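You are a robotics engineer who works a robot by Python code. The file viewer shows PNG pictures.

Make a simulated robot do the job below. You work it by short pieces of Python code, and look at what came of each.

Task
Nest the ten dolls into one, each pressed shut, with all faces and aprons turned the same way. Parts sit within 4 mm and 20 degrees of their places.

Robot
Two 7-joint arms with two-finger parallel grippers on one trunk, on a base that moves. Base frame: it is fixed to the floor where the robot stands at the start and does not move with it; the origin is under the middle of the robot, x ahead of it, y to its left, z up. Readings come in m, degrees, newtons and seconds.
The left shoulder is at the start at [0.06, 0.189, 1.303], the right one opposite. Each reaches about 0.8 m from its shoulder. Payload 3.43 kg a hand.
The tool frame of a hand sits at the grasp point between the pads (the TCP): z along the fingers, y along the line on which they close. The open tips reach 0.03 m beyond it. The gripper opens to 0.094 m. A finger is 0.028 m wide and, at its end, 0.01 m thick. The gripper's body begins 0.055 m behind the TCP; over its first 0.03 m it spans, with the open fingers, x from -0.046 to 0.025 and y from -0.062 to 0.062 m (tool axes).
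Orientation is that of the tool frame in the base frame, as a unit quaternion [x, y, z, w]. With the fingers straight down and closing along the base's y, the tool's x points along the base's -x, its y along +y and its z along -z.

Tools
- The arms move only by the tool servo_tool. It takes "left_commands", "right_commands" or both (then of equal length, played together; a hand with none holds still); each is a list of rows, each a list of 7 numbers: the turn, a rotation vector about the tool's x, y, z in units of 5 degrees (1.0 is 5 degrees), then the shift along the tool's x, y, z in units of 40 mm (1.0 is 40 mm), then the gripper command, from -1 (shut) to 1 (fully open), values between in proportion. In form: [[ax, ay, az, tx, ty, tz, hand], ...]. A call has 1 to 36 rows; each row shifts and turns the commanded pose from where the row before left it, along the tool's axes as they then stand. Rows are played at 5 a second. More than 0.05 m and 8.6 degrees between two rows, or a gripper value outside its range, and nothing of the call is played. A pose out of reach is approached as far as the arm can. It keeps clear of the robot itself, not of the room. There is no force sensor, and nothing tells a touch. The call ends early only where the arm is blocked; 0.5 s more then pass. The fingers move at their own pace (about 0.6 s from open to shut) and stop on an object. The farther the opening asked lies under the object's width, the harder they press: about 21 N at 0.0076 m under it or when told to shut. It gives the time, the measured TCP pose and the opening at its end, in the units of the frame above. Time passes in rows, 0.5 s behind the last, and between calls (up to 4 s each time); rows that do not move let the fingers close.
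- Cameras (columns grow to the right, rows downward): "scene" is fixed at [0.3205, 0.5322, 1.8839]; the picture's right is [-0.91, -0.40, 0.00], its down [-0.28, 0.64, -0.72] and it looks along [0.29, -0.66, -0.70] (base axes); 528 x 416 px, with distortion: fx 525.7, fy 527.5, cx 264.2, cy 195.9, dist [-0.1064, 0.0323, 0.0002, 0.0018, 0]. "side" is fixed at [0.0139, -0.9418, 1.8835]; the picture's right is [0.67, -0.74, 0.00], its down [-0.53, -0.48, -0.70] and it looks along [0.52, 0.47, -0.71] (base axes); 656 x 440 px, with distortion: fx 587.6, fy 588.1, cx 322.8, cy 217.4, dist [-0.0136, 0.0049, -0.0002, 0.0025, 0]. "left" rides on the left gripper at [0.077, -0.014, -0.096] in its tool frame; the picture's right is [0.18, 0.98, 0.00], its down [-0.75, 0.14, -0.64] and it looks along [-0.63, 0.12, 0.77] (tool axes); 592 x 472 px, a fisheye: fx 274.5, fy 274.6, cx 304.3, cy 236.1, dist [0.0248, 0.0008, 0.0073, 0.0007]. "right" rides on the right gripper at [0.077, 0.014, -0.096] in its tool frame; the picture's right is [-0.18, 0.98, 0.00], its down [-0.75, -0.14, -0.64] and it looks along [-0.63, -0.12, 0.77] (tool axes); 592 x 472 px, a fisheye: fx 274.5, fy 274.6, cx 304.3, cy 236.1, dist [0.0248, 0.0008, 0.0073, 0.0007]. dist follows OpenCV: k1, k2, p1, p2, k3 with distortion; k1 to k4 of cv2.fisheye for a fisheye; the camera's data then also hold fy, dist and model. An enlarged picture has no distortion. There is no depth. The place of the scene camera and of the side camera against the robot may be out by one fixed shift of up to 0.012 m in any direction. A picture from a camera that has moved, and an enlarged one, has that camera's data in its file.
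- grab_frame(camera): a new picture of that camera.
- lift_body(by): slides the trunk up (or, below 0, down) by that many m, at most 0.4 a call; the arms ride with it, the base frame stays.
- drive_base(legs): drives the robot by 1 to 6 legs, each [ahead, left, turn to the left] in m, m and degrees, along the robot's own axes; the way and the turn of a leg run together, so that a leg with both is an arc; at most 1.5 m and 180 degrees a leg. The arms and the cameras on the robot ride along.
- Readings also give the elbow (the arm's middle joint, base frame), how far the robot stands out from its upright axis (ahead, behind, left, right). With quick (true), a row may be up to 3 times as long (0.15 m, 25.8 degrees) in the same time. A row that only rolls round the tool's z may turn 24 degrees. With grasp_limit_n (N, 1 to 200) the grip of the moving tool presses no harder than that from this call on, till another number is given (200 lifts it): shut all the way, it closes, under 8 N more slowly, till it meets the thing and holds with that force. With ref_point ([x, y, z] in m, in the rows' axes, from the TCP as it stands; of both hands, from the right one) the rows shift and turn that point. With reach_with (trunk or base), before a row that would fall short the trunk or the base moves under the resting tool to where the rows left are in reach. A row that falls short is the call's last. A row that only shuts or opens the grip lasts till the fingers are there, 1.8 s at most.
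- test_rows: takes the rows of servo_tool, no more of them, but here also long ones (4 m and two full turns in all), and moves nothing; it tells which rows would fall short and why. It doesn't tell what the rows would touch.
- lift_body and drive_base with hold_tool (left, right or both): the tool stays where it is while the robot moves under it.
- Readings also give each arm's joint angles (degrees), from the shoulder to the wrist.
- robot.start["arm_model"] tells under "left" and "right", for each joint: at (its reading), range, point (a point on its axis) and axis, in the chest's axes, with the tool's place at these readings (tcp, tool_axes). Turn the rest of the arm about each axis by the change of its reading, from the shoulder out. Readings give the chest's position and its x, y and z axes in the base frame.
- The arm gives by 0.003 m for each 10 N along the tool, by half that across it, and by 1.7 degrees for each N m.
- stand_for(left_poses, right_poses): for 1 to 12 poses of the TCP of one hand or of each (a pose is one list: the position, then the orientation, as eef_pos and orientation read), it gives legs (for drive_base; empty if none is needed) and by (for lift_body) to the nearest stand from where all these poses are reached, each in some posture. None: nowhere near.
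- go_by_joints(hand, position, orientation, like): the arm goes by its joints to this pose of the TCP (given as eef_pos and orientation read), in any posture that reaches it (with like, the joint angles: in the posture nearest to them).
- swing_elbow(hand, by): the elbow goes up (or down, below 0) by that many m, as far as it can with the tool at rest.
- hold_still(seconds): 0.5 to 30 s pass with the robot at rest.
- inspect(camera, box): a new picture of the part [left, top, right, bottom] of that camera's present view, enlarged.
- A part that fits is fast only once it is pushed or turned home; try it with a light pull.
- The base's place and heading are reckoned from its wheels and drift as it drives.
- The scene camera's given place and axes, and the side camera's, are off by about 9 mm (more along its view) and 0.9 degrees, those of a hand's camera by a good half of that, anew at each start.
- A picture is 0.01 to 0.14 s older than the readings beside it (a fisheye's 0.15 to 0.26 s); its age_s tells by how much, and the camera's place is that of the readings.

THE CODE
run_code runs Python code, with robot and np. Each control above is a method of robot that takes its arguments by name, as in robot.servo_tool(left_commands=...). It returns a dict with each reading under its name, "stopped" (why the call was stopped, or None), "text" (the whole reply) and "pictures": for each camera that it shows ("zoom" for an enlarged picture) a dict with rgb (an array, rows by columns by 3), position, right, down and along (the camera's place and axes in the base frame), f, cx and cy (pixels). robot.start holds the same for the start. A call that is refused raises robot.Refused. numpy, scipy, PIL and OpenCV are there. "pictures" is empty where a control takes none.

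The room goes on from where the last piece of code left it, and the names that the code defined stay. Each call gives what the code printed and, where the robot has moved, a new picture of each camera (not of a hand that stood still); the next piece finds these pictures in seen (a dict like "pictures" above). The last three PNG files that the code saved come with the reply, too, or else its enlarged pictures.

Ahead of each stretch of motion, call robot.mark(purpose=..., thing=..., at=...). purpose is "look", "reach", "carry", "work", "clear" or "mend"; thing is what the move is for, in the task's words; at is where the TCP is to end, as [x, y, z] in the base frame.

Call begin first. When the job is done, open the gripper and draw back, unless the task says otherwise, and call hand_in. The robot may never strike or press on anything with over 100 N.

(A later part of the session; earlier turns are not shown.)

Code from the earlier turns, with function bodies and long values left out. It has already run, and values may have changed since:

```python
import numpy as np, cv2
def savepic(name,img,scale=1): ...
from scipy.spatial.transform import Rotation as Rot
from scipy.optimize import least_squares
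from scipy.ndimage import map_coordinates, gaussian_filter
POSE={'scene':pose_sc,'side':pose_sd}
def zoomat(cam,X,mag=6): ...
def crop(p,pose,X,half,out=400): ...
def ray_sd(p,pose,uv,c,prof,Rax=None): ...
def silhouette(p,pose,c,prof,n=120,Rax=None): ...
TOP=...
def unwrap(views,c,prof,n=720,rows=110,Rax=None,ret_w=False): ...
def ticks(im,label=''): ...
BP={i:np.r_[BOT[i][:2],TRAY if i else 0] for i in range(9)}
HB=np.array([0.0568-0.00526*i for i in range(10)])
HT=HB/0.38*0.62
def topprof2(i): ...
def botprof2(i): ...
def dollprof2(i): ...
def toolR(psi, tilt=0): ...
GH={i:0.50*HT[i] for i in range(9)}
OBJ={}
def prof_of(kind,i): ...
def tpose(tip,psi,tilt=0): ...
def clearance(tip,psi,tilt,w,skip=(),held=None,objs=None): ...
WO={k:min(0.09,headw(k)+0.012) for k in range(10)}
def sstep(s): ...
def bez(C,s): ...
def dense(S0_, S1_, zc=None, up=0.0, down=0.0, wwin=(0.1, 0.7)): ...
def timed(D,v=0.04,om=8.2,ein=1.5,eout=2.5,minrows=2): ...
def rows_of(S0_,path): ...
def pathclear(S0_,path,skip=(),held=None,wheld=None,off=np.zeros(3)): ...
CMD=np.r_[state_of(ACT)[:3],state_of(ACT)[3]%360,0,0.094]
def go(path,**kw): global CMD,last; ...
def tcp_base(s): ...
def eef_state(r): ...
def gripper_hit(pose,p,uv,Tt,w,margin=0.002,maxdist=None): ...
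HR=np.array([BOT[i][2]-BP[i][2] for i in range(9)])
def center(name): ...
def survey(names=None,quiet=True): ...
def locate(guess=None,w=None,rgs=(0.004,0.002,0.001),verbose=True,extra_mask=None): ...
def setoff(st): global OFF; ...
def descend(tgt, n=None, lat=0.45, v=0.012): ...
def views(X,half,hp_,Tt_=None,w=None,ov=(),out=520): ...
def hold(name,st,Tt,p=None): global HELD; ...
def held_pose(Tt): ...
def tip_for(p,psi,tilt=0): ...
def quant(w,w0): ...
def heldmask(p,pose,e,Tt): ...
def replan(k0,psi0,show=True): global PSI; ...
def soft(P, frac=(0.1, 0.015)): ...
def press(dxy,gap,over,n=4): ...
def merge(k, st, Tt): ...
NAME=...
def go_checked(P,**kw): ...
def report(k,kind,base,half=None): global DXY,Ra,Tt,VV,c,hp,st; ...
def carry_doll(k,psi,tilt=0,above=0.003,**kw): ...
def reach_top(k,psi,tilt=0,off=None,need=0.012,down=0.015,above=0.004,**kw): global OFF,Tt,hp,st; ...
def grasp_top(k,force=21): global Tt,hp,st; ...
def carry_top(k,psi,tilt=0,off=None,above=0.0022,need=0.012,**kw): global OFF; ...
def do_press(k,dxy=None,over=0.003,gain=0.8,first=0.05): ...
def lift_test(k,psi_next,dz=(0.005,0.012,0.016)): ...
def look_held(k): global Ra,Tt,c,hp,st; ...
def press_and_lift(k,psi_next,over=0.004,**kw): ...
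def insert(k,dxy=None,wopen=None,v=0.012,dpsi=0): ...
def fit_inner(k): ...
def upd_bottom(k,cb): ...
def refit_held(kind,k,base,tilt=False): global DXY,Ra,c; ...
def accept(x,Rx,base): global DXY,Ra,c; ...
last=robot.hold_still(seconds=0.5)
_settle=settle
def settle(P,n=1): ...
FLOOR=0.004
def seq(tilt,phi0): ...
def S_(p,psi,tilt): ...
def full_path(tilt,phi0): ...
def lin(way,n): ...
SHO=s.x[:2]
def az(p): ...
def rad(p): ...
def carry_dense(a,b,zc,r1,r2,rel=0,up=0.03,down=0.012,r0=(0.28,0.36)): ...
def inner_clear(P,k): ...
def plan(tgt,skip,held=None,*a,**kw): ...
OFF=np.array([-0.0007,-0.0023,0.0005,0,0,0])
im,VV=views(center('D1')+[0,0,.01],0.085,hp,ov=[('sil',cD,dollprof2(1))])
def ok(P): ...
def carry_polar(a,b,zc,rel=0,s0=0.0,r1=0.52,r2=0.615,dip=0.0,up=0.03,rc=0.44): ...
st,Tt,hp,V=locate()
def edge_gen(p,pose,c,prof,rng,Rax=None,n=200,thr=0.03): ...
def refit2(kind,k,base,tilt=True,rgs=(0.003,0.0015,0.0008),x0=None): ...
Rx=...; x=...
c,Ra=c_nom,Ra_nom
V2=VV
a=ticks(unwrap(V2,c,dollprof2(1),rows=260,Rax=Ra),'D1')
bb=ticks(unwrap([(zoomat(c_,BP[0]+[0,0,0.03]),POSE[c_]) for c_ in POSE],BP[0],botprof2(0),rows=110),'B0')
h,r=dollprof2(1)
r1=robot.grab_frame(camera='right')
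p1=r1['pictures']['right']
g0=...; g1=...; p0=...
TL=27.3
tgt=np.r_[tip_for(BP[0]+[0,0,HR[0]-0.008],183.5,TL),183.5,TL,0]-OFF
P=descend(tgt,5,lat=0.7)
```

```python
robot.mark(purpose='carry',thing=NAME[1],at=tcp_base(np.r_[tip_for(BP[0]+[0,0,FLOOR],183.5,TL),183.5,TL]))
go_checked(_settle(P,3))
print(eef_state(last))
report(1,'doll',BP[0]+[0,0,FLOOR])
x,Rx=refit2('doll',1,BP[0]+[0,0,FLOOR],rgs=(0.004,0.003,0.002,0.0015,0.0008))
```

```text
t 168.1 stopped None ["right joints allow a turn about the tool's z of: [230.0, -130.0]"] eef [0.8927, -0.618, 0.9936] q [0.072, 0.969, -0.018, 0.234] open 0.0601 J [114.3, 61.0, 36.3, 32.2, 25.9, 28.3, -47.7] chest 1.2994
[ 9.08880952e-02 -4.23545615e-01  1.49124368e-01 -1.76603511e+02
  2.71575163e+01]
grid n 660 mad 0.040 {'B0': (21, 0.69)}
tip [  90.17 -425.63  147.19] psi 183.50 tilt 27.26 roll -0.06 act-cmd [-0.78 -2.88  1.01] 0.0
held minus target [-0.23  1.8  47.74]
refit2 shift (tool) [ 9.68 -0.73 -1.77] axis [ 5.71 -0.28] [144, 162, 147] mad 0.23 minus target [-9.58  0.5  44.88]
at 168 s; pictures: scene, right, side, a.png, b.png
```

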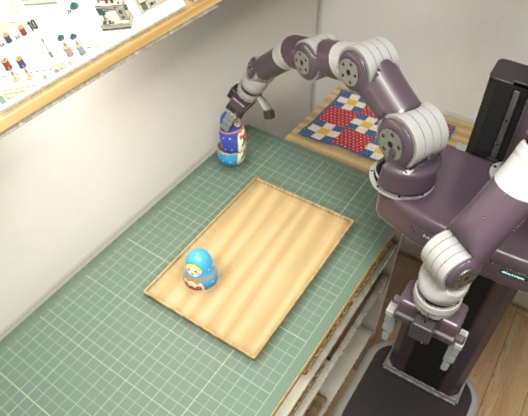

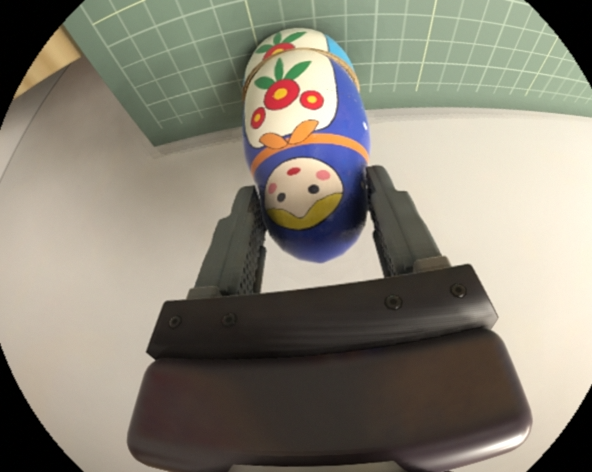

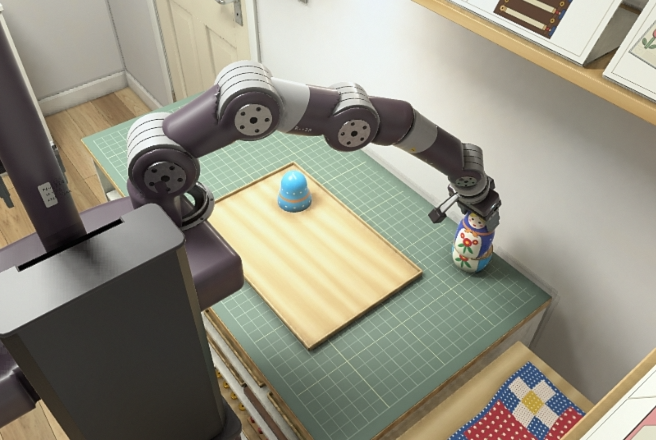

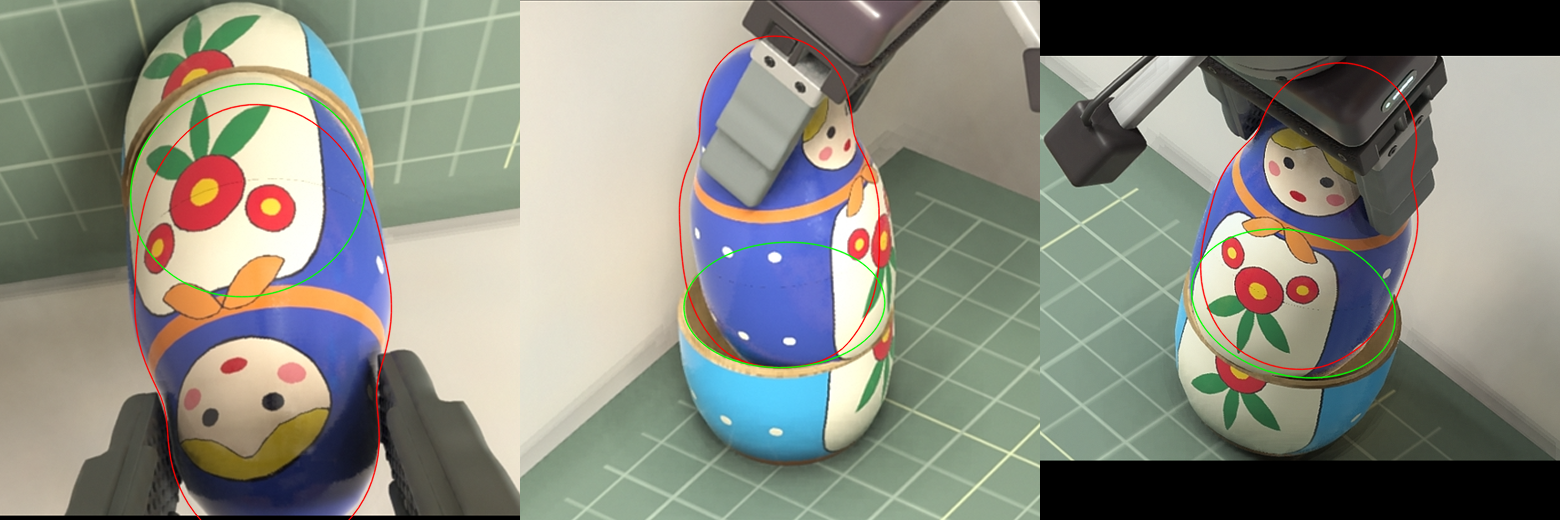

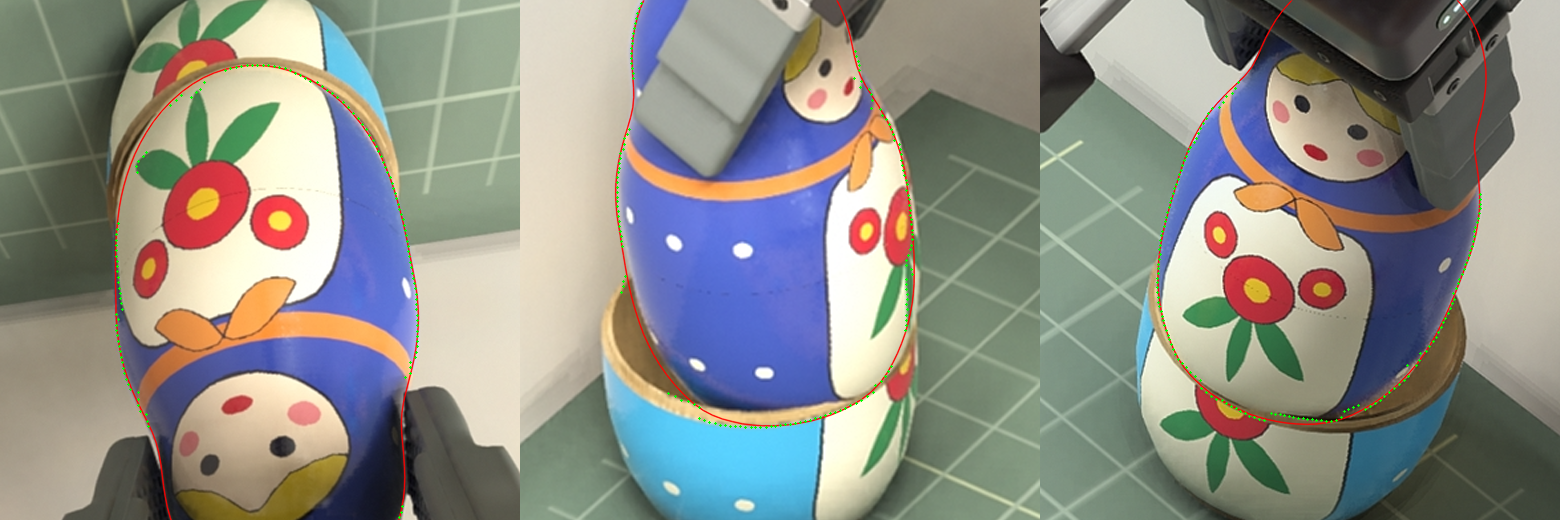

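```python
OBJ['B0']['skip']=True
st,Tt,hp,V=locate(extra_mask=heldmask)
OBJ['B0']['skip']=False
im,VV=views(BP[0]+[0,0,0.065],0.085,hp)
def fit_multi(parts,VV,rgs=(0.003,0.002,0.001,0.0008),free=None,w=None):
    # parts: list of [prof,c,R]; fits each with the others as occluders
    w=last['right_opening'] if w is None else w
    for rg in rgs:
        EE=[]
        for j,(pr,c0,R0,hr,wt) in enumerate(parts):
            E=[]
            for p,q in VV:
                e_=edge_gen(p,q,c0,pr,rg,R0,n=260)
                if len(e_):e_=e_[~gripper_hit(q,p,e_,Tt,w,0.001,maxdist=np.linalg.norm(q[1]-c0)+0.03)]
                if len(e_):
                    hh=pr[0][ray_sd(p,q,e_,c0,pr,R0)[1]];e_=e_[(hh>hr[0])&(hh<hr[1])]
                for m,(pr2,c2,R2,_,_) in enumerate(parts):
                    if m!=j and len(e_):e_=e_[ray_sd(p,q,e_,c2,pr2,R2)[0]>0.0015]
                E.append(e_)
            RX=lambda y:Rot.from_rotvec([y[3]*20,y[4]*20,0]).as_matrix()@R0
            f=lambda y:np.r_[np.concatenate([ray_sd(p,q,e_,c0+y[:3],pr,RX(y))[0]*1000 for (p,q),e_ in zip(VV,E) if len(e_)])-y[5]*1000,y[:5]*wt,y[5]*3000]
            s=least_squares(f,np.zeros(6),loss='cauchy',f_scale=max(0.2,rg*200),x_scale=0.001)
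            parts[j][1]=c0+s.x[:3];parts[j][2]=RX(s.x);EE.append((E,np.median(abs(s.fun)),s.x[5]))
    ims=[];X=parts[0][1]*0.5+parts[-1][1]*0.5+[0,0,0.045]
    for i,(p,q) in enumerate(VV):
        g=crop(p,q,X,0.085,520)
        for (pr,c0,R0,_,_),(E,_,_) in zip(parts,EE):
            uv,_=silhouette(g,q,c0,pr,Rax=R0);cv2.polylines(g['rgb'],[np.round(uv*16).astype(np.int32)],True,(255,0,0),1,cv2.LINE_AA,4)
            for a_ in E[i]:cv2.circle(g['rgb'],tuple(np.round((a_-[p['cx'],p['cy']])/p['f']*g['f']+[g['cx'],g['cy']]).astype(int).tolist()),1,(0,255,0),-1)
        ims.append(g['rgb'])
    savepic('b',np.hstack(ims))
    for (pr,c0,R0,_,_),(E,m,bi) in zip(parts,EE):print('pos-BP0',((c0-BP[0])*1000).round(2),'axis',np.degrees(R0[:2,2]).round(2),[len(e) for e in E],'mad %.2f bias %.2f'%(m,bi*1000))
    return parts
parts=fit_multi([[dollprof2(1),x.copy(),Rx.copy(),(0.012,0.14),np.full(5,100.)],[prof_of('bot',0),BP[0]+[-0.002,0,0],np.eye(3),(0.006,0.058),np.array([100,100,3000,300,300.])]],VV)
savepic('a',im)
```

```text
grid n 662 mad 0.040 {}
tip [  90.17 -425.62  147.19] psi 183.50 tilt 27.26 roll -0.06 act-cmd [-0.78 -2.88  1.01] 0.0
pos-BP0 [-10.53   0.44  48.82] axis [ 6.36 -0.32] [68, 116, 59] mad 0.21 bias -0.10
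pos-BP0 [ 0.3  -0.37  0.97] axis [-0.62  0.53] [153, 104, 107] mad 0.19 bias -0.05
at 168 s; pictures: b.png, a.png
```

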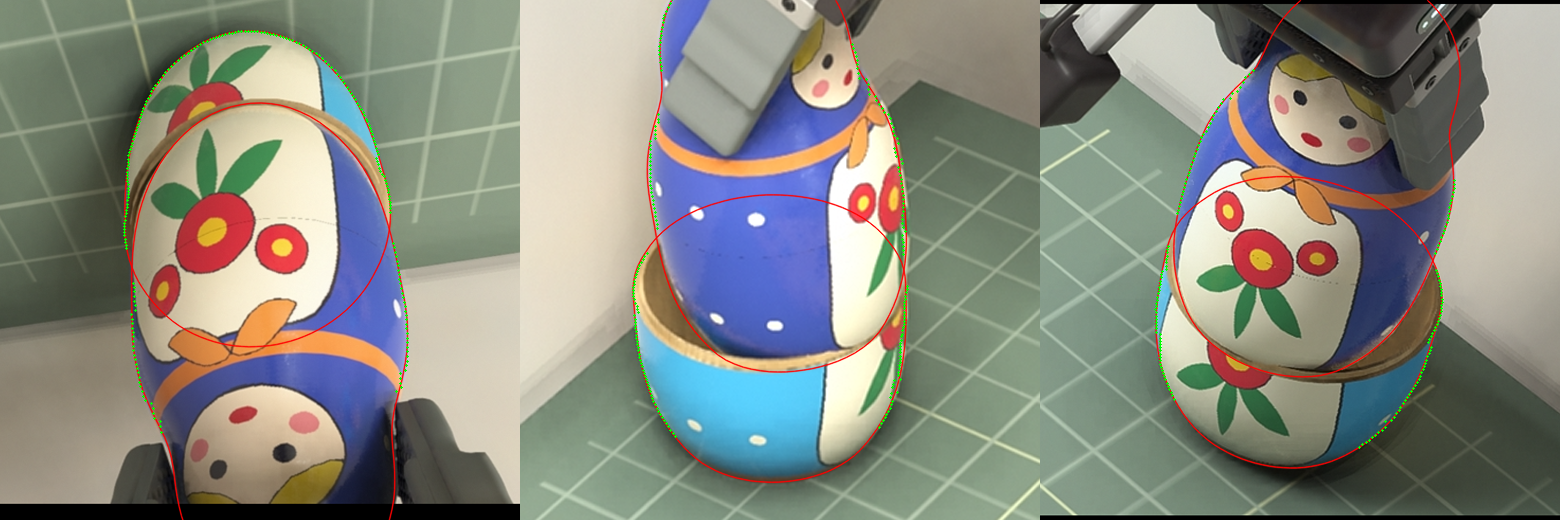

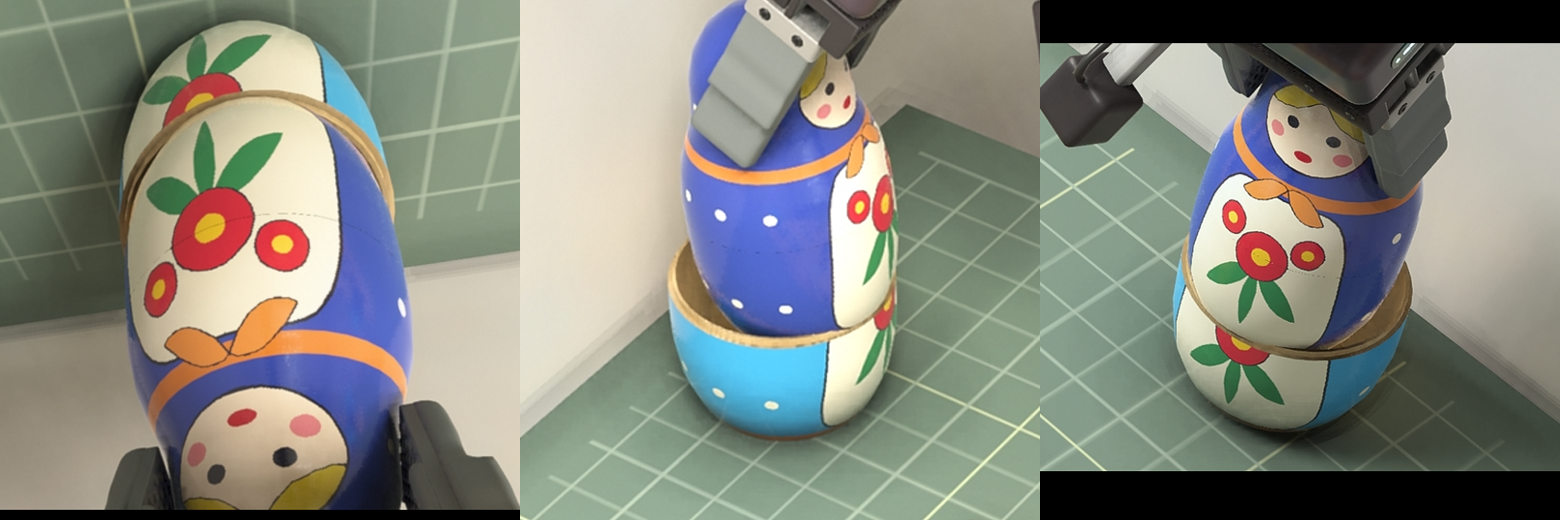

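```python
x,Rx=parts[0][1],parts[0][2]
accept(x,Rx,BP[0]+[0,0,FLOOR]);setoff(st)
print('tip in doll frame',(Ra.T@(st[:3]-c)*1000).round(1))
z0=st[2];dz=c[2]-FLOOR
rows=[]
for du,dzz,tl in ((0.001,0.000,28.5),(0.0035,0.004,30.5),(0.0035,0.013,32.5),(0.0025,0.024,34),(0.0015,0.032,35),(0.001,0.035,35.5)):
    rows.append(np.r_[np.r_[BP[0][0]+du,BP[0][1],z0-dzz]-OFF[:3],183.5,tl,0])
P=np.array(rows);print((P*[1000,1000,1000,1,1,1]).round(1));print(robot.test_rows(right_commands=rows_of(CMD,P))['text'])
for s in P:
    T_=tpose(s[:3]+OFF[:3],s[3],s[4]);cc,RR=held_pose(T_);print(((cc-BP[0])*1000).round(1),np.degrees(RR[:2,2]).round(1),'at rim',round((cc[0]+RR[0,2]*(HR[0]-cc[2])-BP[0][0])*1000,1))
fin=P[-1].copy();fin[2]-=0.010;fin[4]=40;print(ok(np.vstack([P,fin])))
print(clearance(fin[:3]+OFF[:3],fin[3],fin[4],0.074,('D1',)))
```

```text
tip in doll frame [-2.2  0.1 98.7]
[[  93.6 -423.1  146.2  183.5   28.5    0. ]
 [  96.1 -423.1  142.2  183.5   30.5    0. ]
 [  96.1 -423.1  133.2  183.5   32.5    0. ]
 [  95.1 -423.1  122.2  183.5   34.     0. ]
 [  94.1 -423.1  114.2  183.5   35.     0. ]
 [  93.6 -423.1  111.2  183.5   35.5    0. ]]
every row is in reach
[-5.7  0.3 48.7] [ 5.1 -0.5] at rim -4.7
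[ 0.2  0.5 44.5] [ 3.1 -0.6] at rim 1.0
[ 3.6  0.7 35.4] [ 1.1 -0.7] at rim 4.1
[ 5.2  0.9 24.5] [-0.3 -0.8] at rim 5.0
[ 5.9  1.  16.5] [-1.3 -0.8] at rim 4.9
[ 6.3  1.  13.6] [-1.8 -0.9] at rim 4.8
+
(np.float64(0.03286782105836188), 'B0')
at 168 s; pictures: scene, side
```

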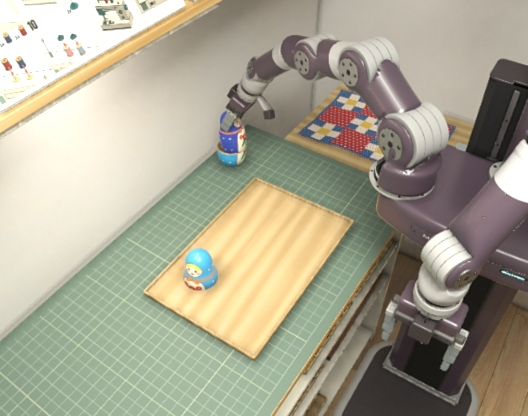

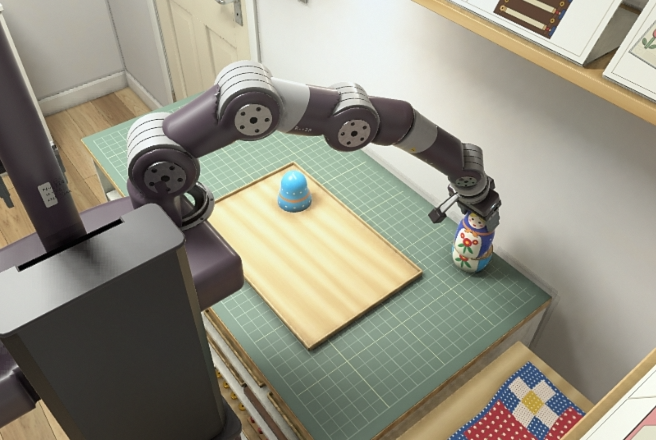

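```python
P[:,0]-=np.array([0,0.0005,0.0005,0.001,0.001,0.001])
go_checked(_settle(P,2))
OBJ['B0']['skip']=True
st,Tt,hp,V=locate(extra_mask=heldmask)
OBJ['B0']['skip']=False
im,VV=views(BP[0]+[0,0,0.06],0.085,hp);savepic('a',im)
c,Ra=held_pose(Tt);piv=c+Ra[:,2]*0.097
Rr=Rot.from_rotvec([0,np.radians(4),0]).as_matrix()
parts=fit_multi([[dollprof2(1),piv+Rr@(c-piv)+[0,0,-0.001],Rr@Ra,(0.04,0.14),np.full(5,100.)],[prof_of('bot',0),BP[0]+[0,0,0],np.eye(3),(0.006,0.058),np.array([100,100,300,100,100.])]],VV,rgs=(0.004,0.003,0.002,0.001,0.0008))
```

```text
t 169.8 stopped None ["right joints allow a turn about the tool's z of: [280.0, -110.0]"] eef [0.8911, -0.6176, 0.9555] q [0.069, 0.951, -0.022, 0.302] open 0.0577 J [115.8, 63.3, 48.7, 20.2, 46.7, 22.3, -68.5] chest 1.2994
grid n 549 mad 0.042 {}
tip [  92.44 -426.34  111.16] psi 183.54 tilt 35.54 roll -0.07 act-cmd [-0.18 -3.2  -0.02] 0.04
pos-BP0 [-2.44 -3.43  7.  ] axis [4.87 1.68] [80, 71, 9] mad 0.21 bias -0.01
pos-BP0 [ 0.71 -0.97  1.08] axis [-0.44  0.18] [133, 111, 111] mad 0.23 bias -0.02
at 170 s; pictures: scene, right, side, a.png, b.png
```

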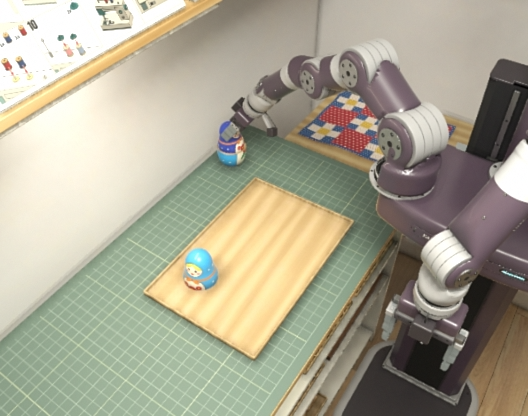

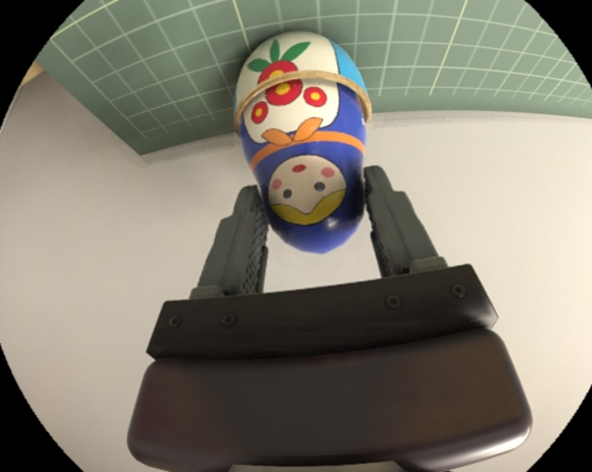

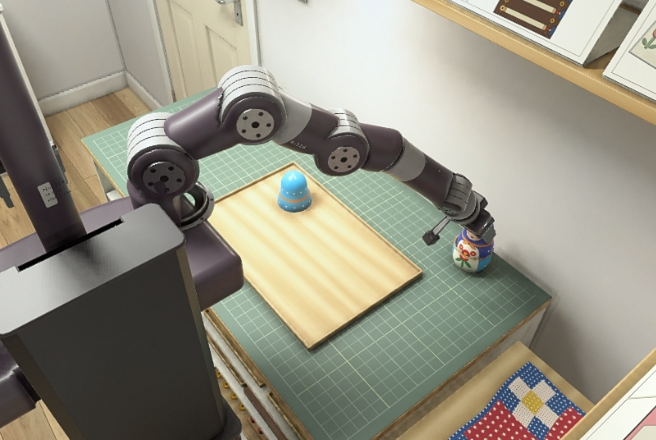

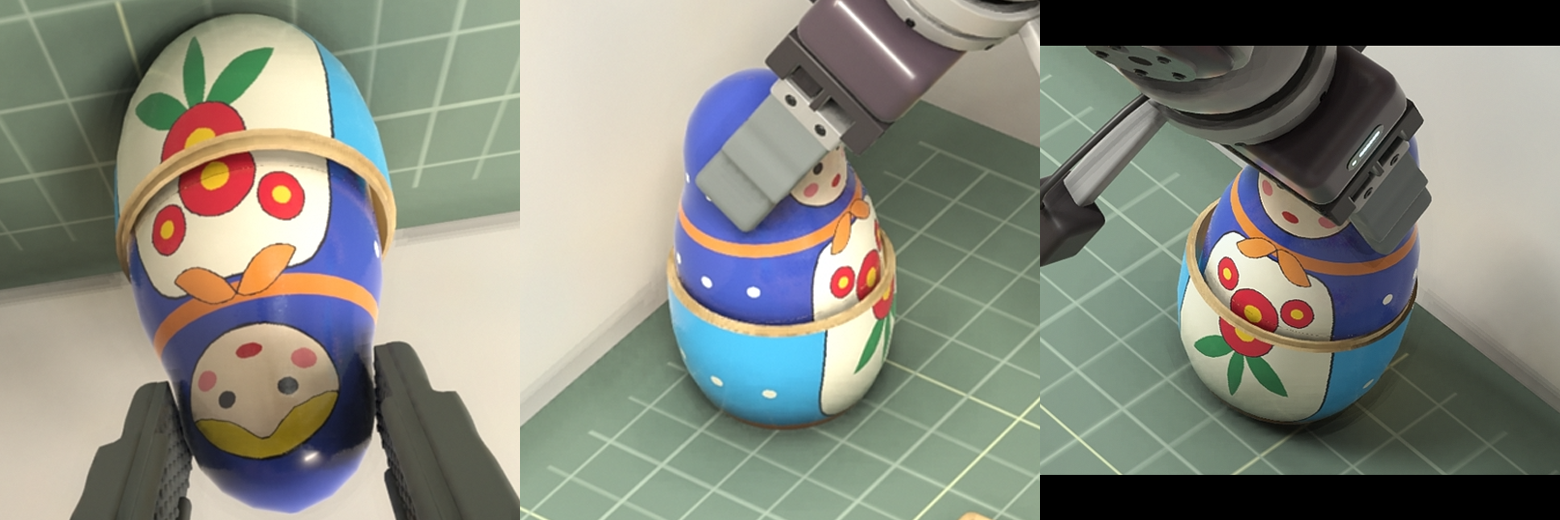

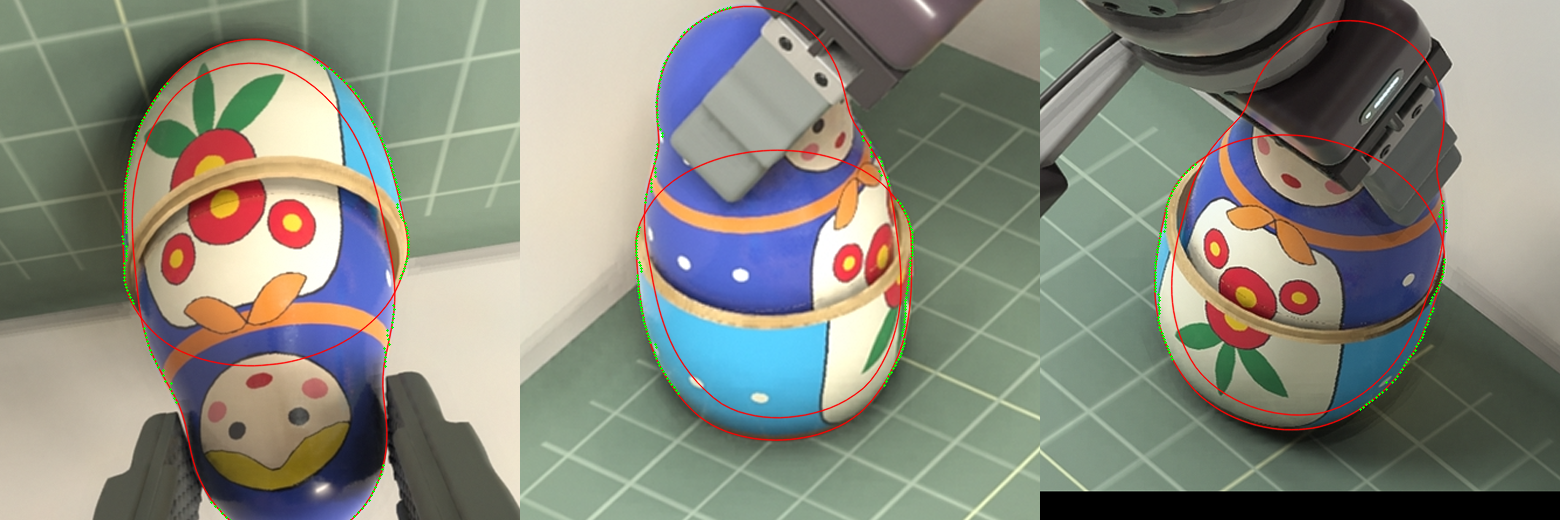

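```python
robot.mark(purpose='clear',thing=NAME[1],at=tcp_base(CMD+OFF))
go(_settle(np.array([np.r_[CMD[:5],0.078]]),2))
ob=OBJ['D1'];ob['held']=False;ob['skip']=True;ob['p']=BP[0]+[0,0,FLOOR]
OBJ['B0']['skip']=True
st,Tt,hp,V=locate()
OBJ['B0']['skip']=False
im,VV=views(BP[0]+[0,0,0.06],0.085,hp);savepic('a',im)
parts=fit_multi([[dollprof2(1),BP[0]+[-0.001,-0.001,FLOOR+0.001],Rot.from_rotvec([0,0.02,0]).as_matrix(),(0.055,0.14),np.full(5,100.)],[prof_of('bot',0),BP[0]+[0,0,0],np.eye(3),(0.006,0.058),np.array([100,100,300,100,100.])]],VV,rgs=(0.004,0.003,0.002,0.001,0.0008))
```

```text
t 170.8 stopped None ["right joints allow a turn about the tool's z of: [280.0, -110.0]"] eef [0.891, -0.6177, 0.9552] q [0.07, 0.951, -0.022, 0.302] open 0.0779 J [115.8, 63.5, 48.4, 20.2, 46.5, 22.4, -68.3] chest 1.2994
grid n 546 mad 0.042 {}
tip [  92.46 -426.57  111.23] psi 183.51 tilt 35.47 roll -0.05 act-cmd [-0.15 -3.44  0.05] 0.01
pos-BP0 [ 2.45 -2.75  3.71] axis [-1.71  0.1 ] [121, 49, 0] mad 0.16 bias 0.06
pos-BP0 [ 0.89 -0.96  0.97] axis [-0.65  0.14] [131, 113, 110] mad 0.22 bias -0.02
at 171 s; pictures: scene, right, side, a.png, b.png
```

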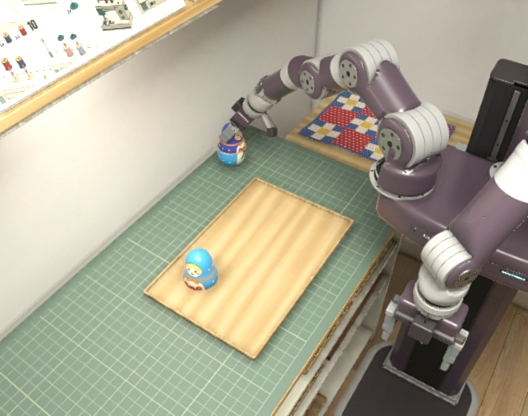

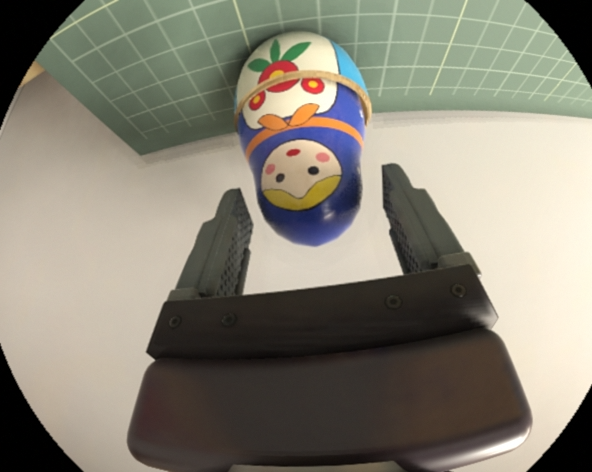

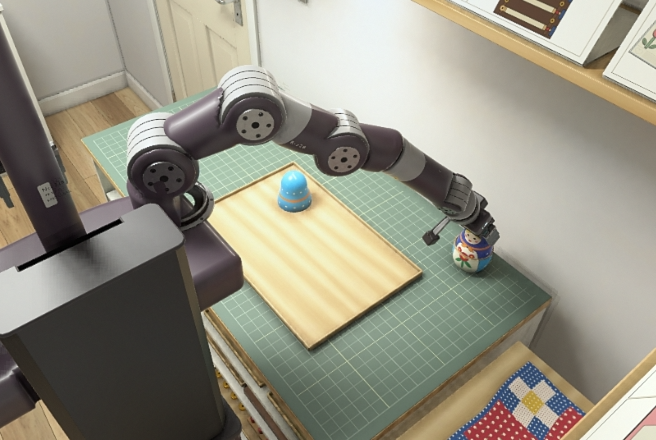

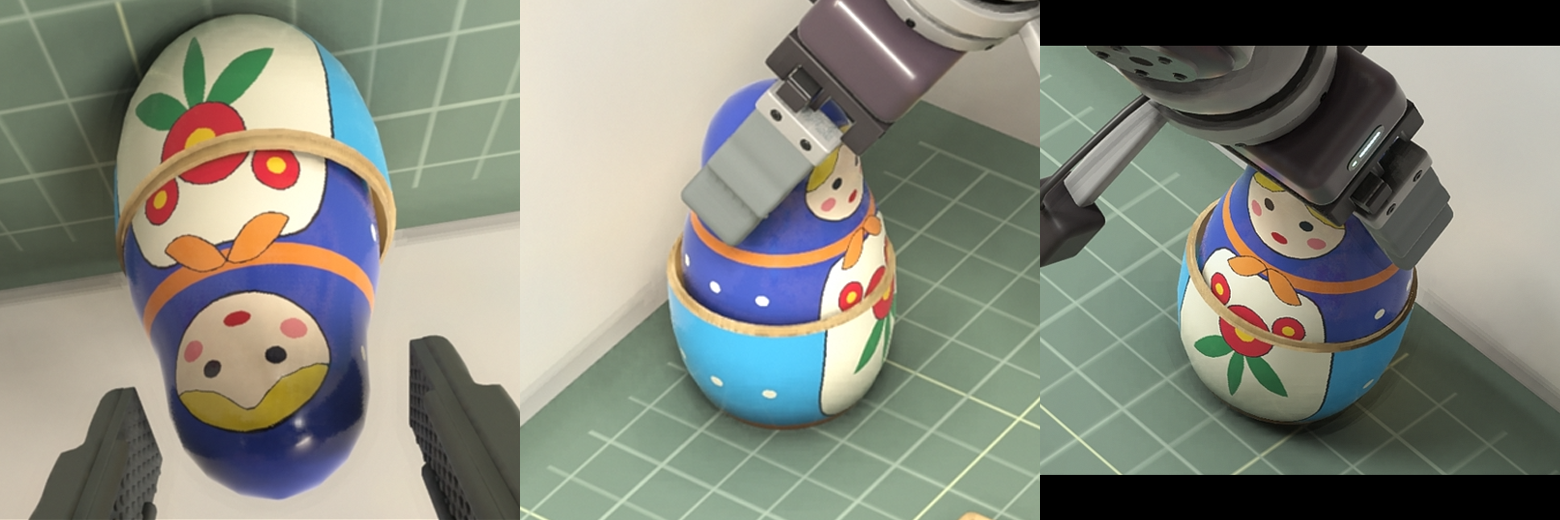

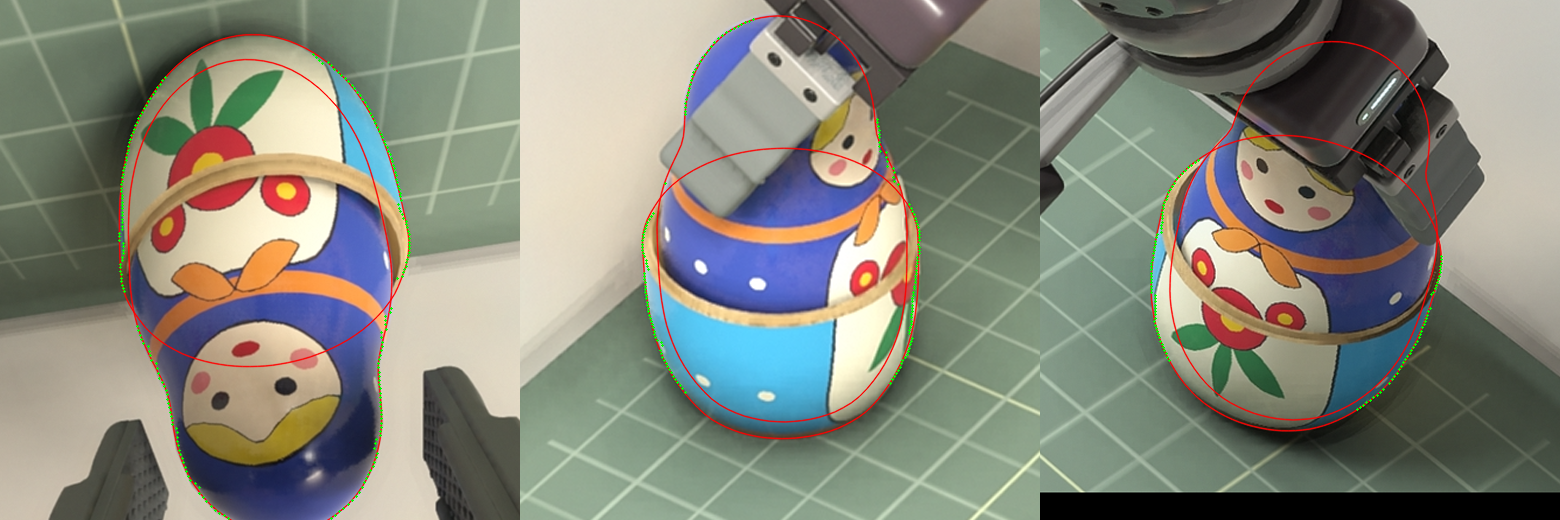

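```python
setoff(st)
print(SHO,az(TOP[0][:2]),rad(TOP[0][:2]),az(BP[0][:2]),rad(BP[0][:2]))
print(robot.start['arm_model']['right'])
sv=survey(['T0'])
V_=sv['T0'][3];savepic('c',ticks(unwrap(V_,sv['T0'][0],topprof2(0),rows=180),'T0'),2)
```

```text
[-0.49829299 -0.22047686] 28.700953018907963 0.4382021742892692 -19.203216317444824 0.6249020370937541
{'at': [42.02, 15.54, 27.4, 118.72, -0.04, 18.33, -41.99], 'range': [[-129.0, 129.0], [-18.0, 155.0], [-26.0, 95.0], [2.0, 147.0], [-164.0, 164.0], [-115.0, 55.0], [-172.0, 172.0]], 'point': [[0.0587, -0.1873, -0.0993], [0.0586, -0.1872, 0.0007], [0.09, -0.2155, 0.1537], [0.1892, -0.3047, 0.2466], [0.2339, -0.3451, 0.1754], [0.2771, -0.3841, 0.0009], [0.2772, -0.3842, -0.0691]], 'axis': [[0.0011, -0.0013, -1.0], [0.6694, 0.7429, -0.0002], [0.6694, 0.7429, -0.0002], [0.6694, 0.7429, -0.0002], [0.2349, -0.2119, -0.9487], [0.6689, 0.7433, -0.0004], [0.0011, -0.0015, -1.0]], 'slides': [False, False, False, False, False, False, False], 'tcp': [0.2773, -0.3844, -0.2041], 'tool_axes': [[-1.0, -0.0001, -0.0011], [-0.0001, 1.0, -0.0015], [0.0011, -0.0015, -1.0]]}
T0 d=0.1,0.0 e=0.16 n=[51, 95]
at 171 s; pictures: c.png
```

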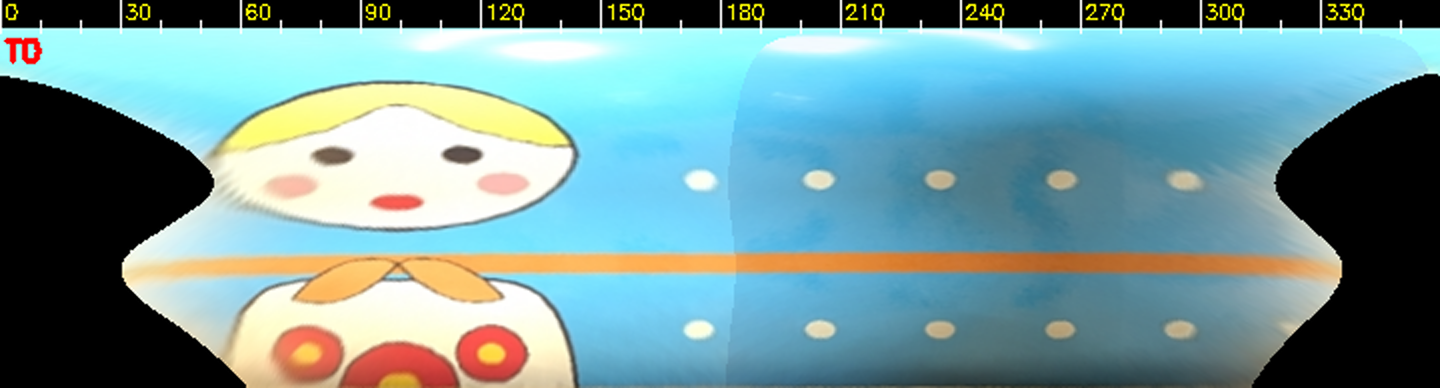

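```python
OBJ['D1']['p']=BP[0]+[0.0005,-0.001,FLOOR]
def reach_path(psi,tl,zc=0.17,back=0.03,p0=0.12,p1=0.95):
    a=CMD.copy();off=np.array([-0.0005,-0.0025,0.0008])
    b=np.r_[TOP[0]+[0,0,HT[0]+0.002]-off,psi,tl,WO[0]+0.002]
    zt=toolR(a[3],a[4])[:,2];zb=toolR(psi,tl)[:,2]
    s=np.linspace(0,1,300)
    M=bez(np.array([a[:3],a[:3]-zt*0.06,np.r_[(a[:3]-zt*0.11)[:2],zc],np.r_[b[:2],zc],np.r_[b[:2],zc-0.02],b[:3]]),s)
    L=np.r_[0,np.cumsum(np.linalg.norm(np.diff(M,axis=0),axis=1))];u=L/L[-1]
    ps=a[3]+(psi-a[3])*np.clip((u-p0)/(p1-p0),0,1);ps=gaussian_filter(ps,6,mode='nearest');ps[0]=a[3];ps[-1]=psi
    tt=a[4]+(tl-a[4])*sstep((u-0.05)/0.7)
    w=np.where(u<0.3,a[5],b[5])
    return np.c_[M,ps,tt,w]
for psi in (70,80,88,95):
    for p1 in (0.7,0.9):
        P=timed(reach_path(psi,17,p1=p1),v=0.045)
        print(psi,p1,len(P),ok(P),pathclear(CMD,P,('T0',),None,None,OFF[:3]))
print((P*[1000,1000,1000,1,1,1000]).round(0))
```

```text
70 0.7 21 . {'D1': (8.7, 0.0)}
70 0.9 19 . {'D1': (8.7, 0.0)}
80 0.7 20 + {'D1': (8.7, 0.0)}
80 0.9 18 + {'D1': (8.7, 0.0)}
88 0.7 19 + {'D1': (8.7, 0.0)}
88 0.9 17 + {'D1': (8.7, 0.0)}
95 0.7 18 + {'D1': (8.7, 0.0)}
95 0.9 16 + {'D1': (8.7, 0.0)}
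[[  84. -423.  123.  184.   36.   78.]
 [  57. -406.  144.  183.   35.   78.]
 [  36. -374.  153.  177.   34.   78.]
 [  20. -343.  157.  169.   32.   78.]
 [   5. -312.  160.  161.   30.   82.]
 [  -9. -281.  161.  154.   27.   82.]
 [ -22. -250.  161.  146.   24.   82.]
 [ -35. -218.  161.  139.   22.   82.]
 [ -48. -185.  160.  131.   20.   82.]
 [ -61. -153.  159.  124.   18.   82.]
 [ -73. -119.  156.  116.   17.   82.]
 [ -86.  -85.  152.  108.   17.   82.]
 [ -98.  -52.  145.  100.   17.   82.]
 [-110.  -18.  130.   95.   17.   82.]
 [-113.   -8.  108.   95.   17.   82.]
 [-113.   -8.   99.   95.   17.   82.]]
at 171 s; pictures: scene, side
```

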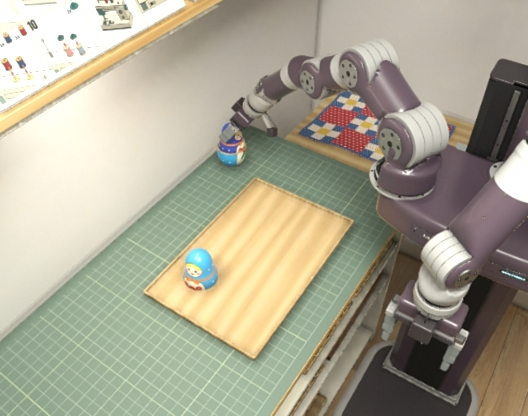

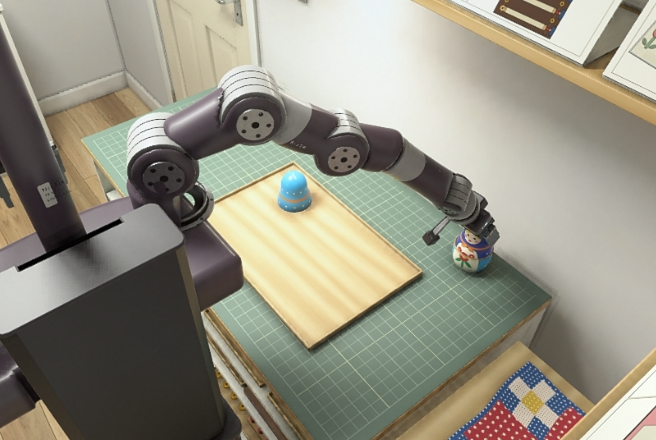

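```python
def carry0(a,psi,tl,zc=0.235,p0=0.05,p1=0.92,ztip=None):
    off=np.array([-0.0005,-0.003,0.001])
    b=np.r_[BP[0]+[0,0,ztip or (0.1396+0.008+GH[0])]-off,psi,tl,0]
    D=dense(a,b,zc,0.02,0.0)
    L=np.r_[0,np.cumsum(np.linalg.norm(np.diff(D[:,:3],axis=0),axis=1))];u=L/L[-1]
    ps=a[3]+(psi-a[3])*np.clip((u-p0)/(p1-p0),0,1);ps=gaussian_filter(ps,4,mode='nearest');ps[0]=a[3];ps[-1]=psi;D[:,3]=ps
    return D
def test(P):
    t=robot.test_rows(right_commands=rows_of(CMD,P))['text'];return t
for psi in (80,88,95):
  for p1 in (0.7,0.9):
    R1=timed(reach_path(psi,17,p1=p1),v=0.045)
    g=R1[-1].copy();g[2]-=0.048
    C=timed(carry0(g,psi+95,17),v=0.045)
    e=C[-1].copy();e[2]=HB[0]+GH[0]-0.008
    R1s=R1[::-1][::2][::-1] if len(R1)+len(C)+2>36 else R1
    P=np.vstack([R1s,g,C,e])
    print(psi,p1,len(R1),len(C),len(P),test(P)[:200],pathclear(CMD,R1,(),None,None,OFF[:3]))
```

```text
80 0.7 20 16 28 right hand would fall short: row 23, 24, 25, 26, 27, 28 (row 23: joint 5 at its end (1 is at the shoulder); short by 0.043 m and 8.0 degrees; another posture of the arm reaches the last pose; with rea {'D1': (8.7, 0.0), 'T0': (20.1, 20.0)}
80 0.9 18 16 36 right hand would fall short: row 31, 32, 33, 34, 35, 36 (row 31: joint 5 at its end (1 is at the shoulder); short by 0.042 m and 7.0 degrees; another posture of the arm reaches the last pose; with rea {'D1': (8.7, 0.0), 'T0': (20.1, 18.0)}
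88 0.7 19 16 28 right hand would fall short: row 22, 23, 24, 25, 26, 27, 28 (row 22: joint 3, 5 at its end (1 is at the shoulder); short by 0.013 m and 2.0 degrees; another posture of the arm reaches the last pose; w {'D1': (8.7, 0.0), 'T0': (20.2, 19.0)}
88 0.9 17 16 35 right hand would fall short: row 29, 30, 31, 32, 33, 34, 35 (row 29: joint 5 at its end (1 is at the shoulder); short by 0.02 m and 4.0 degrees; another posture of the arm reaches the last pose; with  {'D1': (8.7, 0.0), 'T0': (20.2, 17.0)}
95 0.7 18 16 36 right hand would fall short: row 30, 31, 32, 33, 34, 35, 36 (row 30: joint 5 at its end (1 is at the shoulder); short by 0.04 m and 7.0 degrees; another posture of the arm reaches the last pose; with  {'D1': (8.7, 0.0), 'T0': (20.3, 18.0)}
95 0.9 16 16 34 right hand would fall short: row 28, 29, 30, 31, 32, 33, 34 (row 28: joint 5 at its end (1 is at the shoulder); short by 0.04 m and 7.0 degrees; another posture of the arm reaches the last pose; with  {'D1': (8.7, 0.0), 'T0': (20.3, 16.0)}
at 171 s; pictures: scene, side
```

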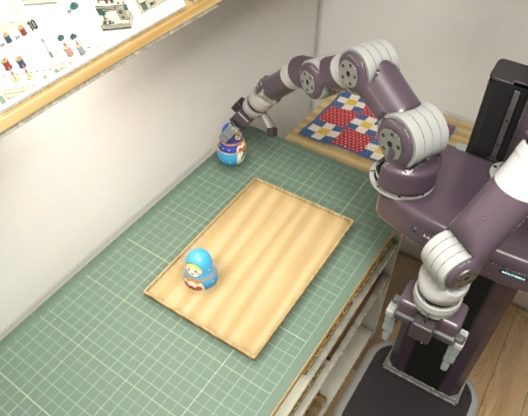

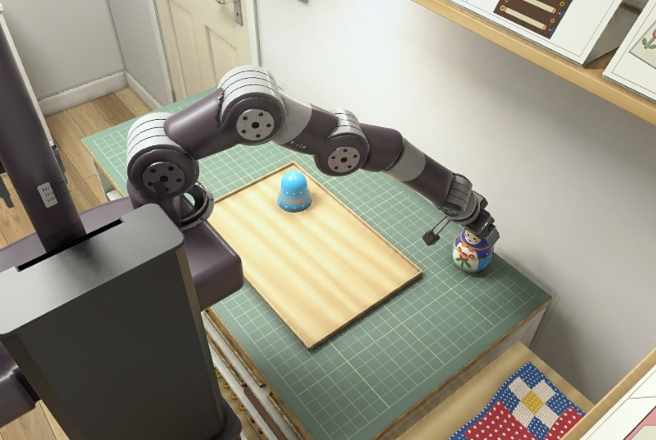

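```python
def reach_path(psi,tl,zc=0.17,p0=0.12,p1=0.95,t1=0.28):
    a=CMD.copy();off=np.array([-0.0005,-0.0025,0.0008])
    b=np.r_[TOP[0]+[0,0,HT[0]+0.002]-off,psi,tl,WO[0]+0.002]
    zt=toolR(a[3],28)[:,2]
    s=np.linspace(0,1,300)
    M=bez(np.array([a[:3],a[:3]-zt*0.06,np.r_[(a[:3]-zt*0.11)[:2],zc],np.r_[b[:2],zc],np.r_[b[:2],zc-0.02],b[:3]]),s)
    L=np.r_[0,np.cumsum(np.linalg.norm(np.diff(M,axis=0),axis=1))];u=L/L[-1]
    ps=a[3]+(psi-a[3])*np.clip((u-p0)/(p1-p0),0,1);ps=gaussian_filter(ps,6,mode='nearest');ps[0]=a[3];ps[-1]=psi
    tt=a[4]+(tl-a[4])*(1-(1-np.clip(u/t1,0,1))**1.6)
    w=np.where(u<0.3,a[5],b[5])
    return np.c_[M,ps,tt,w]
for psi in (75,82,88,95):
  for p1 in (0.7,0.9):
    R1=timed(reach_path(psi,17,p1=p1),v=0.045)
    g=R1[-1].copy();g[2]-=0.048
    C=timed(carry0(g,psi+95,17),v=0.045)
    e=C[-1].copy();e[2]=HB[0]+GH[0]-0.008
    C2=C[::-1][::2][::-1] if len(R1)+len(C)+2>36 else C
    P=np.vstack([R1,g,C2,e])
    print(psi,p1,len(R1),len(C),len(P),test(P)[:200],pathclear(CMD,R1,(),None,None,OFF[:3]))
```

```text
75 0.7 20 16 30 every row is in reach {'D1': (8.7, 0.0), 'T0': (20.0, 20.0)}
75 0.9 18 16 36 every row is in reach {'D1': (8.7, 0.0), 'T0': (20.0, 18.0)}
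82 0.7 20 16 30 every row is in reach {'D1': (8.7, 0.0), 'T0': (20.1, 20.0)}
82 0.9 17 16 35 every row is in reach {'D1': (8.7, 0.0), 'T0': (20.1, 17.0)}
88 0.7 19 16 29 every row is in reach {'D1': (8.7, 0.0), 'T0': (20.2, 19.0)}
88 0.9 17 16 35 every row is in reach {'D1': (8.7, 0.0), 'T0': (20.2, 17.0)}
95 0.7 18 16 36 every row is in reach {'D1': (8.7, 0.0), 'T0': (20.3, 18.0)}
95 0.9 16 16 34 every row is in reach {'D1': (8.7, 0.0), 'T0': (20.3, 16.0)}
at 171 s; pictures: scene, side
```

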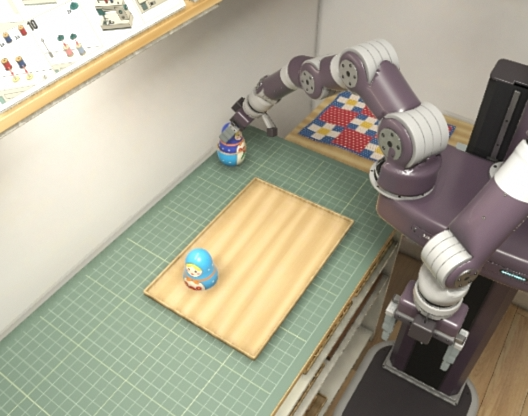

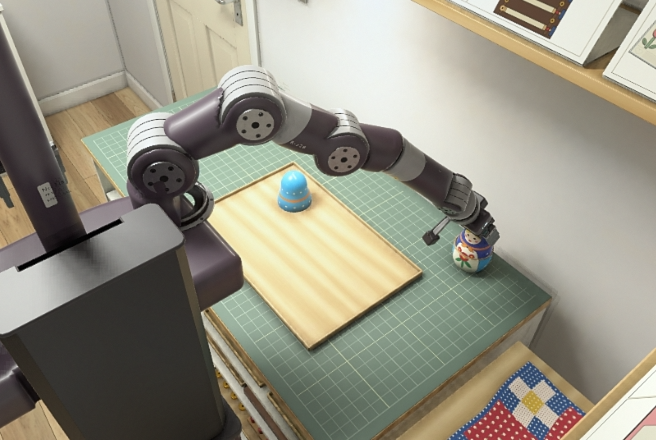

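```python
for psi in (68,75,82):
  s=''
  for tl in (8,10,11,12,13,14,15,16):
    R1=timed(reach_path(psi,tl,p1=0.9),v=0.045)
    g=R1[-1].copy();g[2]-=0.048
    C=timed(carry0(g,psi+95,tl),v=0.045)
    e=C[-1].copy();e[2]=HB[0]+GH[0]-0.008
    C2=C[::-1][::2][::-1] if len(R1)+len(C)+2>36 else C
    P=np.vstack([R1,g,C2,e]);t=test(P)
    s+=' %d:%s'%(tl,'+' if 'every row' in t else t[t.find('row'):][:60])
  print(psi,s)
```

```text
68  8:row 28, 29, 30 (row 28: joint 6 at its end (1 is at the shou 10:row 30 (row 30: joint 6 at its end (1 is at the shoulder); s 11:row 30 (row 30: joint 6 at its end (1 is at the shoulder); s 12:+ 13:+ 14:+ 15:+ 16:+
75  8:row 27, 28, 29 (row 27: joint 6 at its end (1 is at the shou 10:row 28, 29 (row 28: joint 6 at its end (1 is at the shoulder 11:row 29 (row 29: joint 6 at its end (1 is at the shoulder); s 12:row 29 (row 29: joint 6 at its end (1 is at the shoulder); s 13:+ 14:+ 15:+ 16:+
82  8:row 33, 34, 35, 36 (row 33: joint 6 at its end (1 is at the  10:row 34, 35, 36 (row 34: joint 6 at its end (1 is at the shou 11:row 36 (row 36: joint 6 at its end (1 is at the shoulder); s 12:row 36 (row 36: joint 6 at its end (1 is at the shoulder); s 13:+ 14:+ 15:+ 16:+
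at 171 s; pictures: scene, side
```

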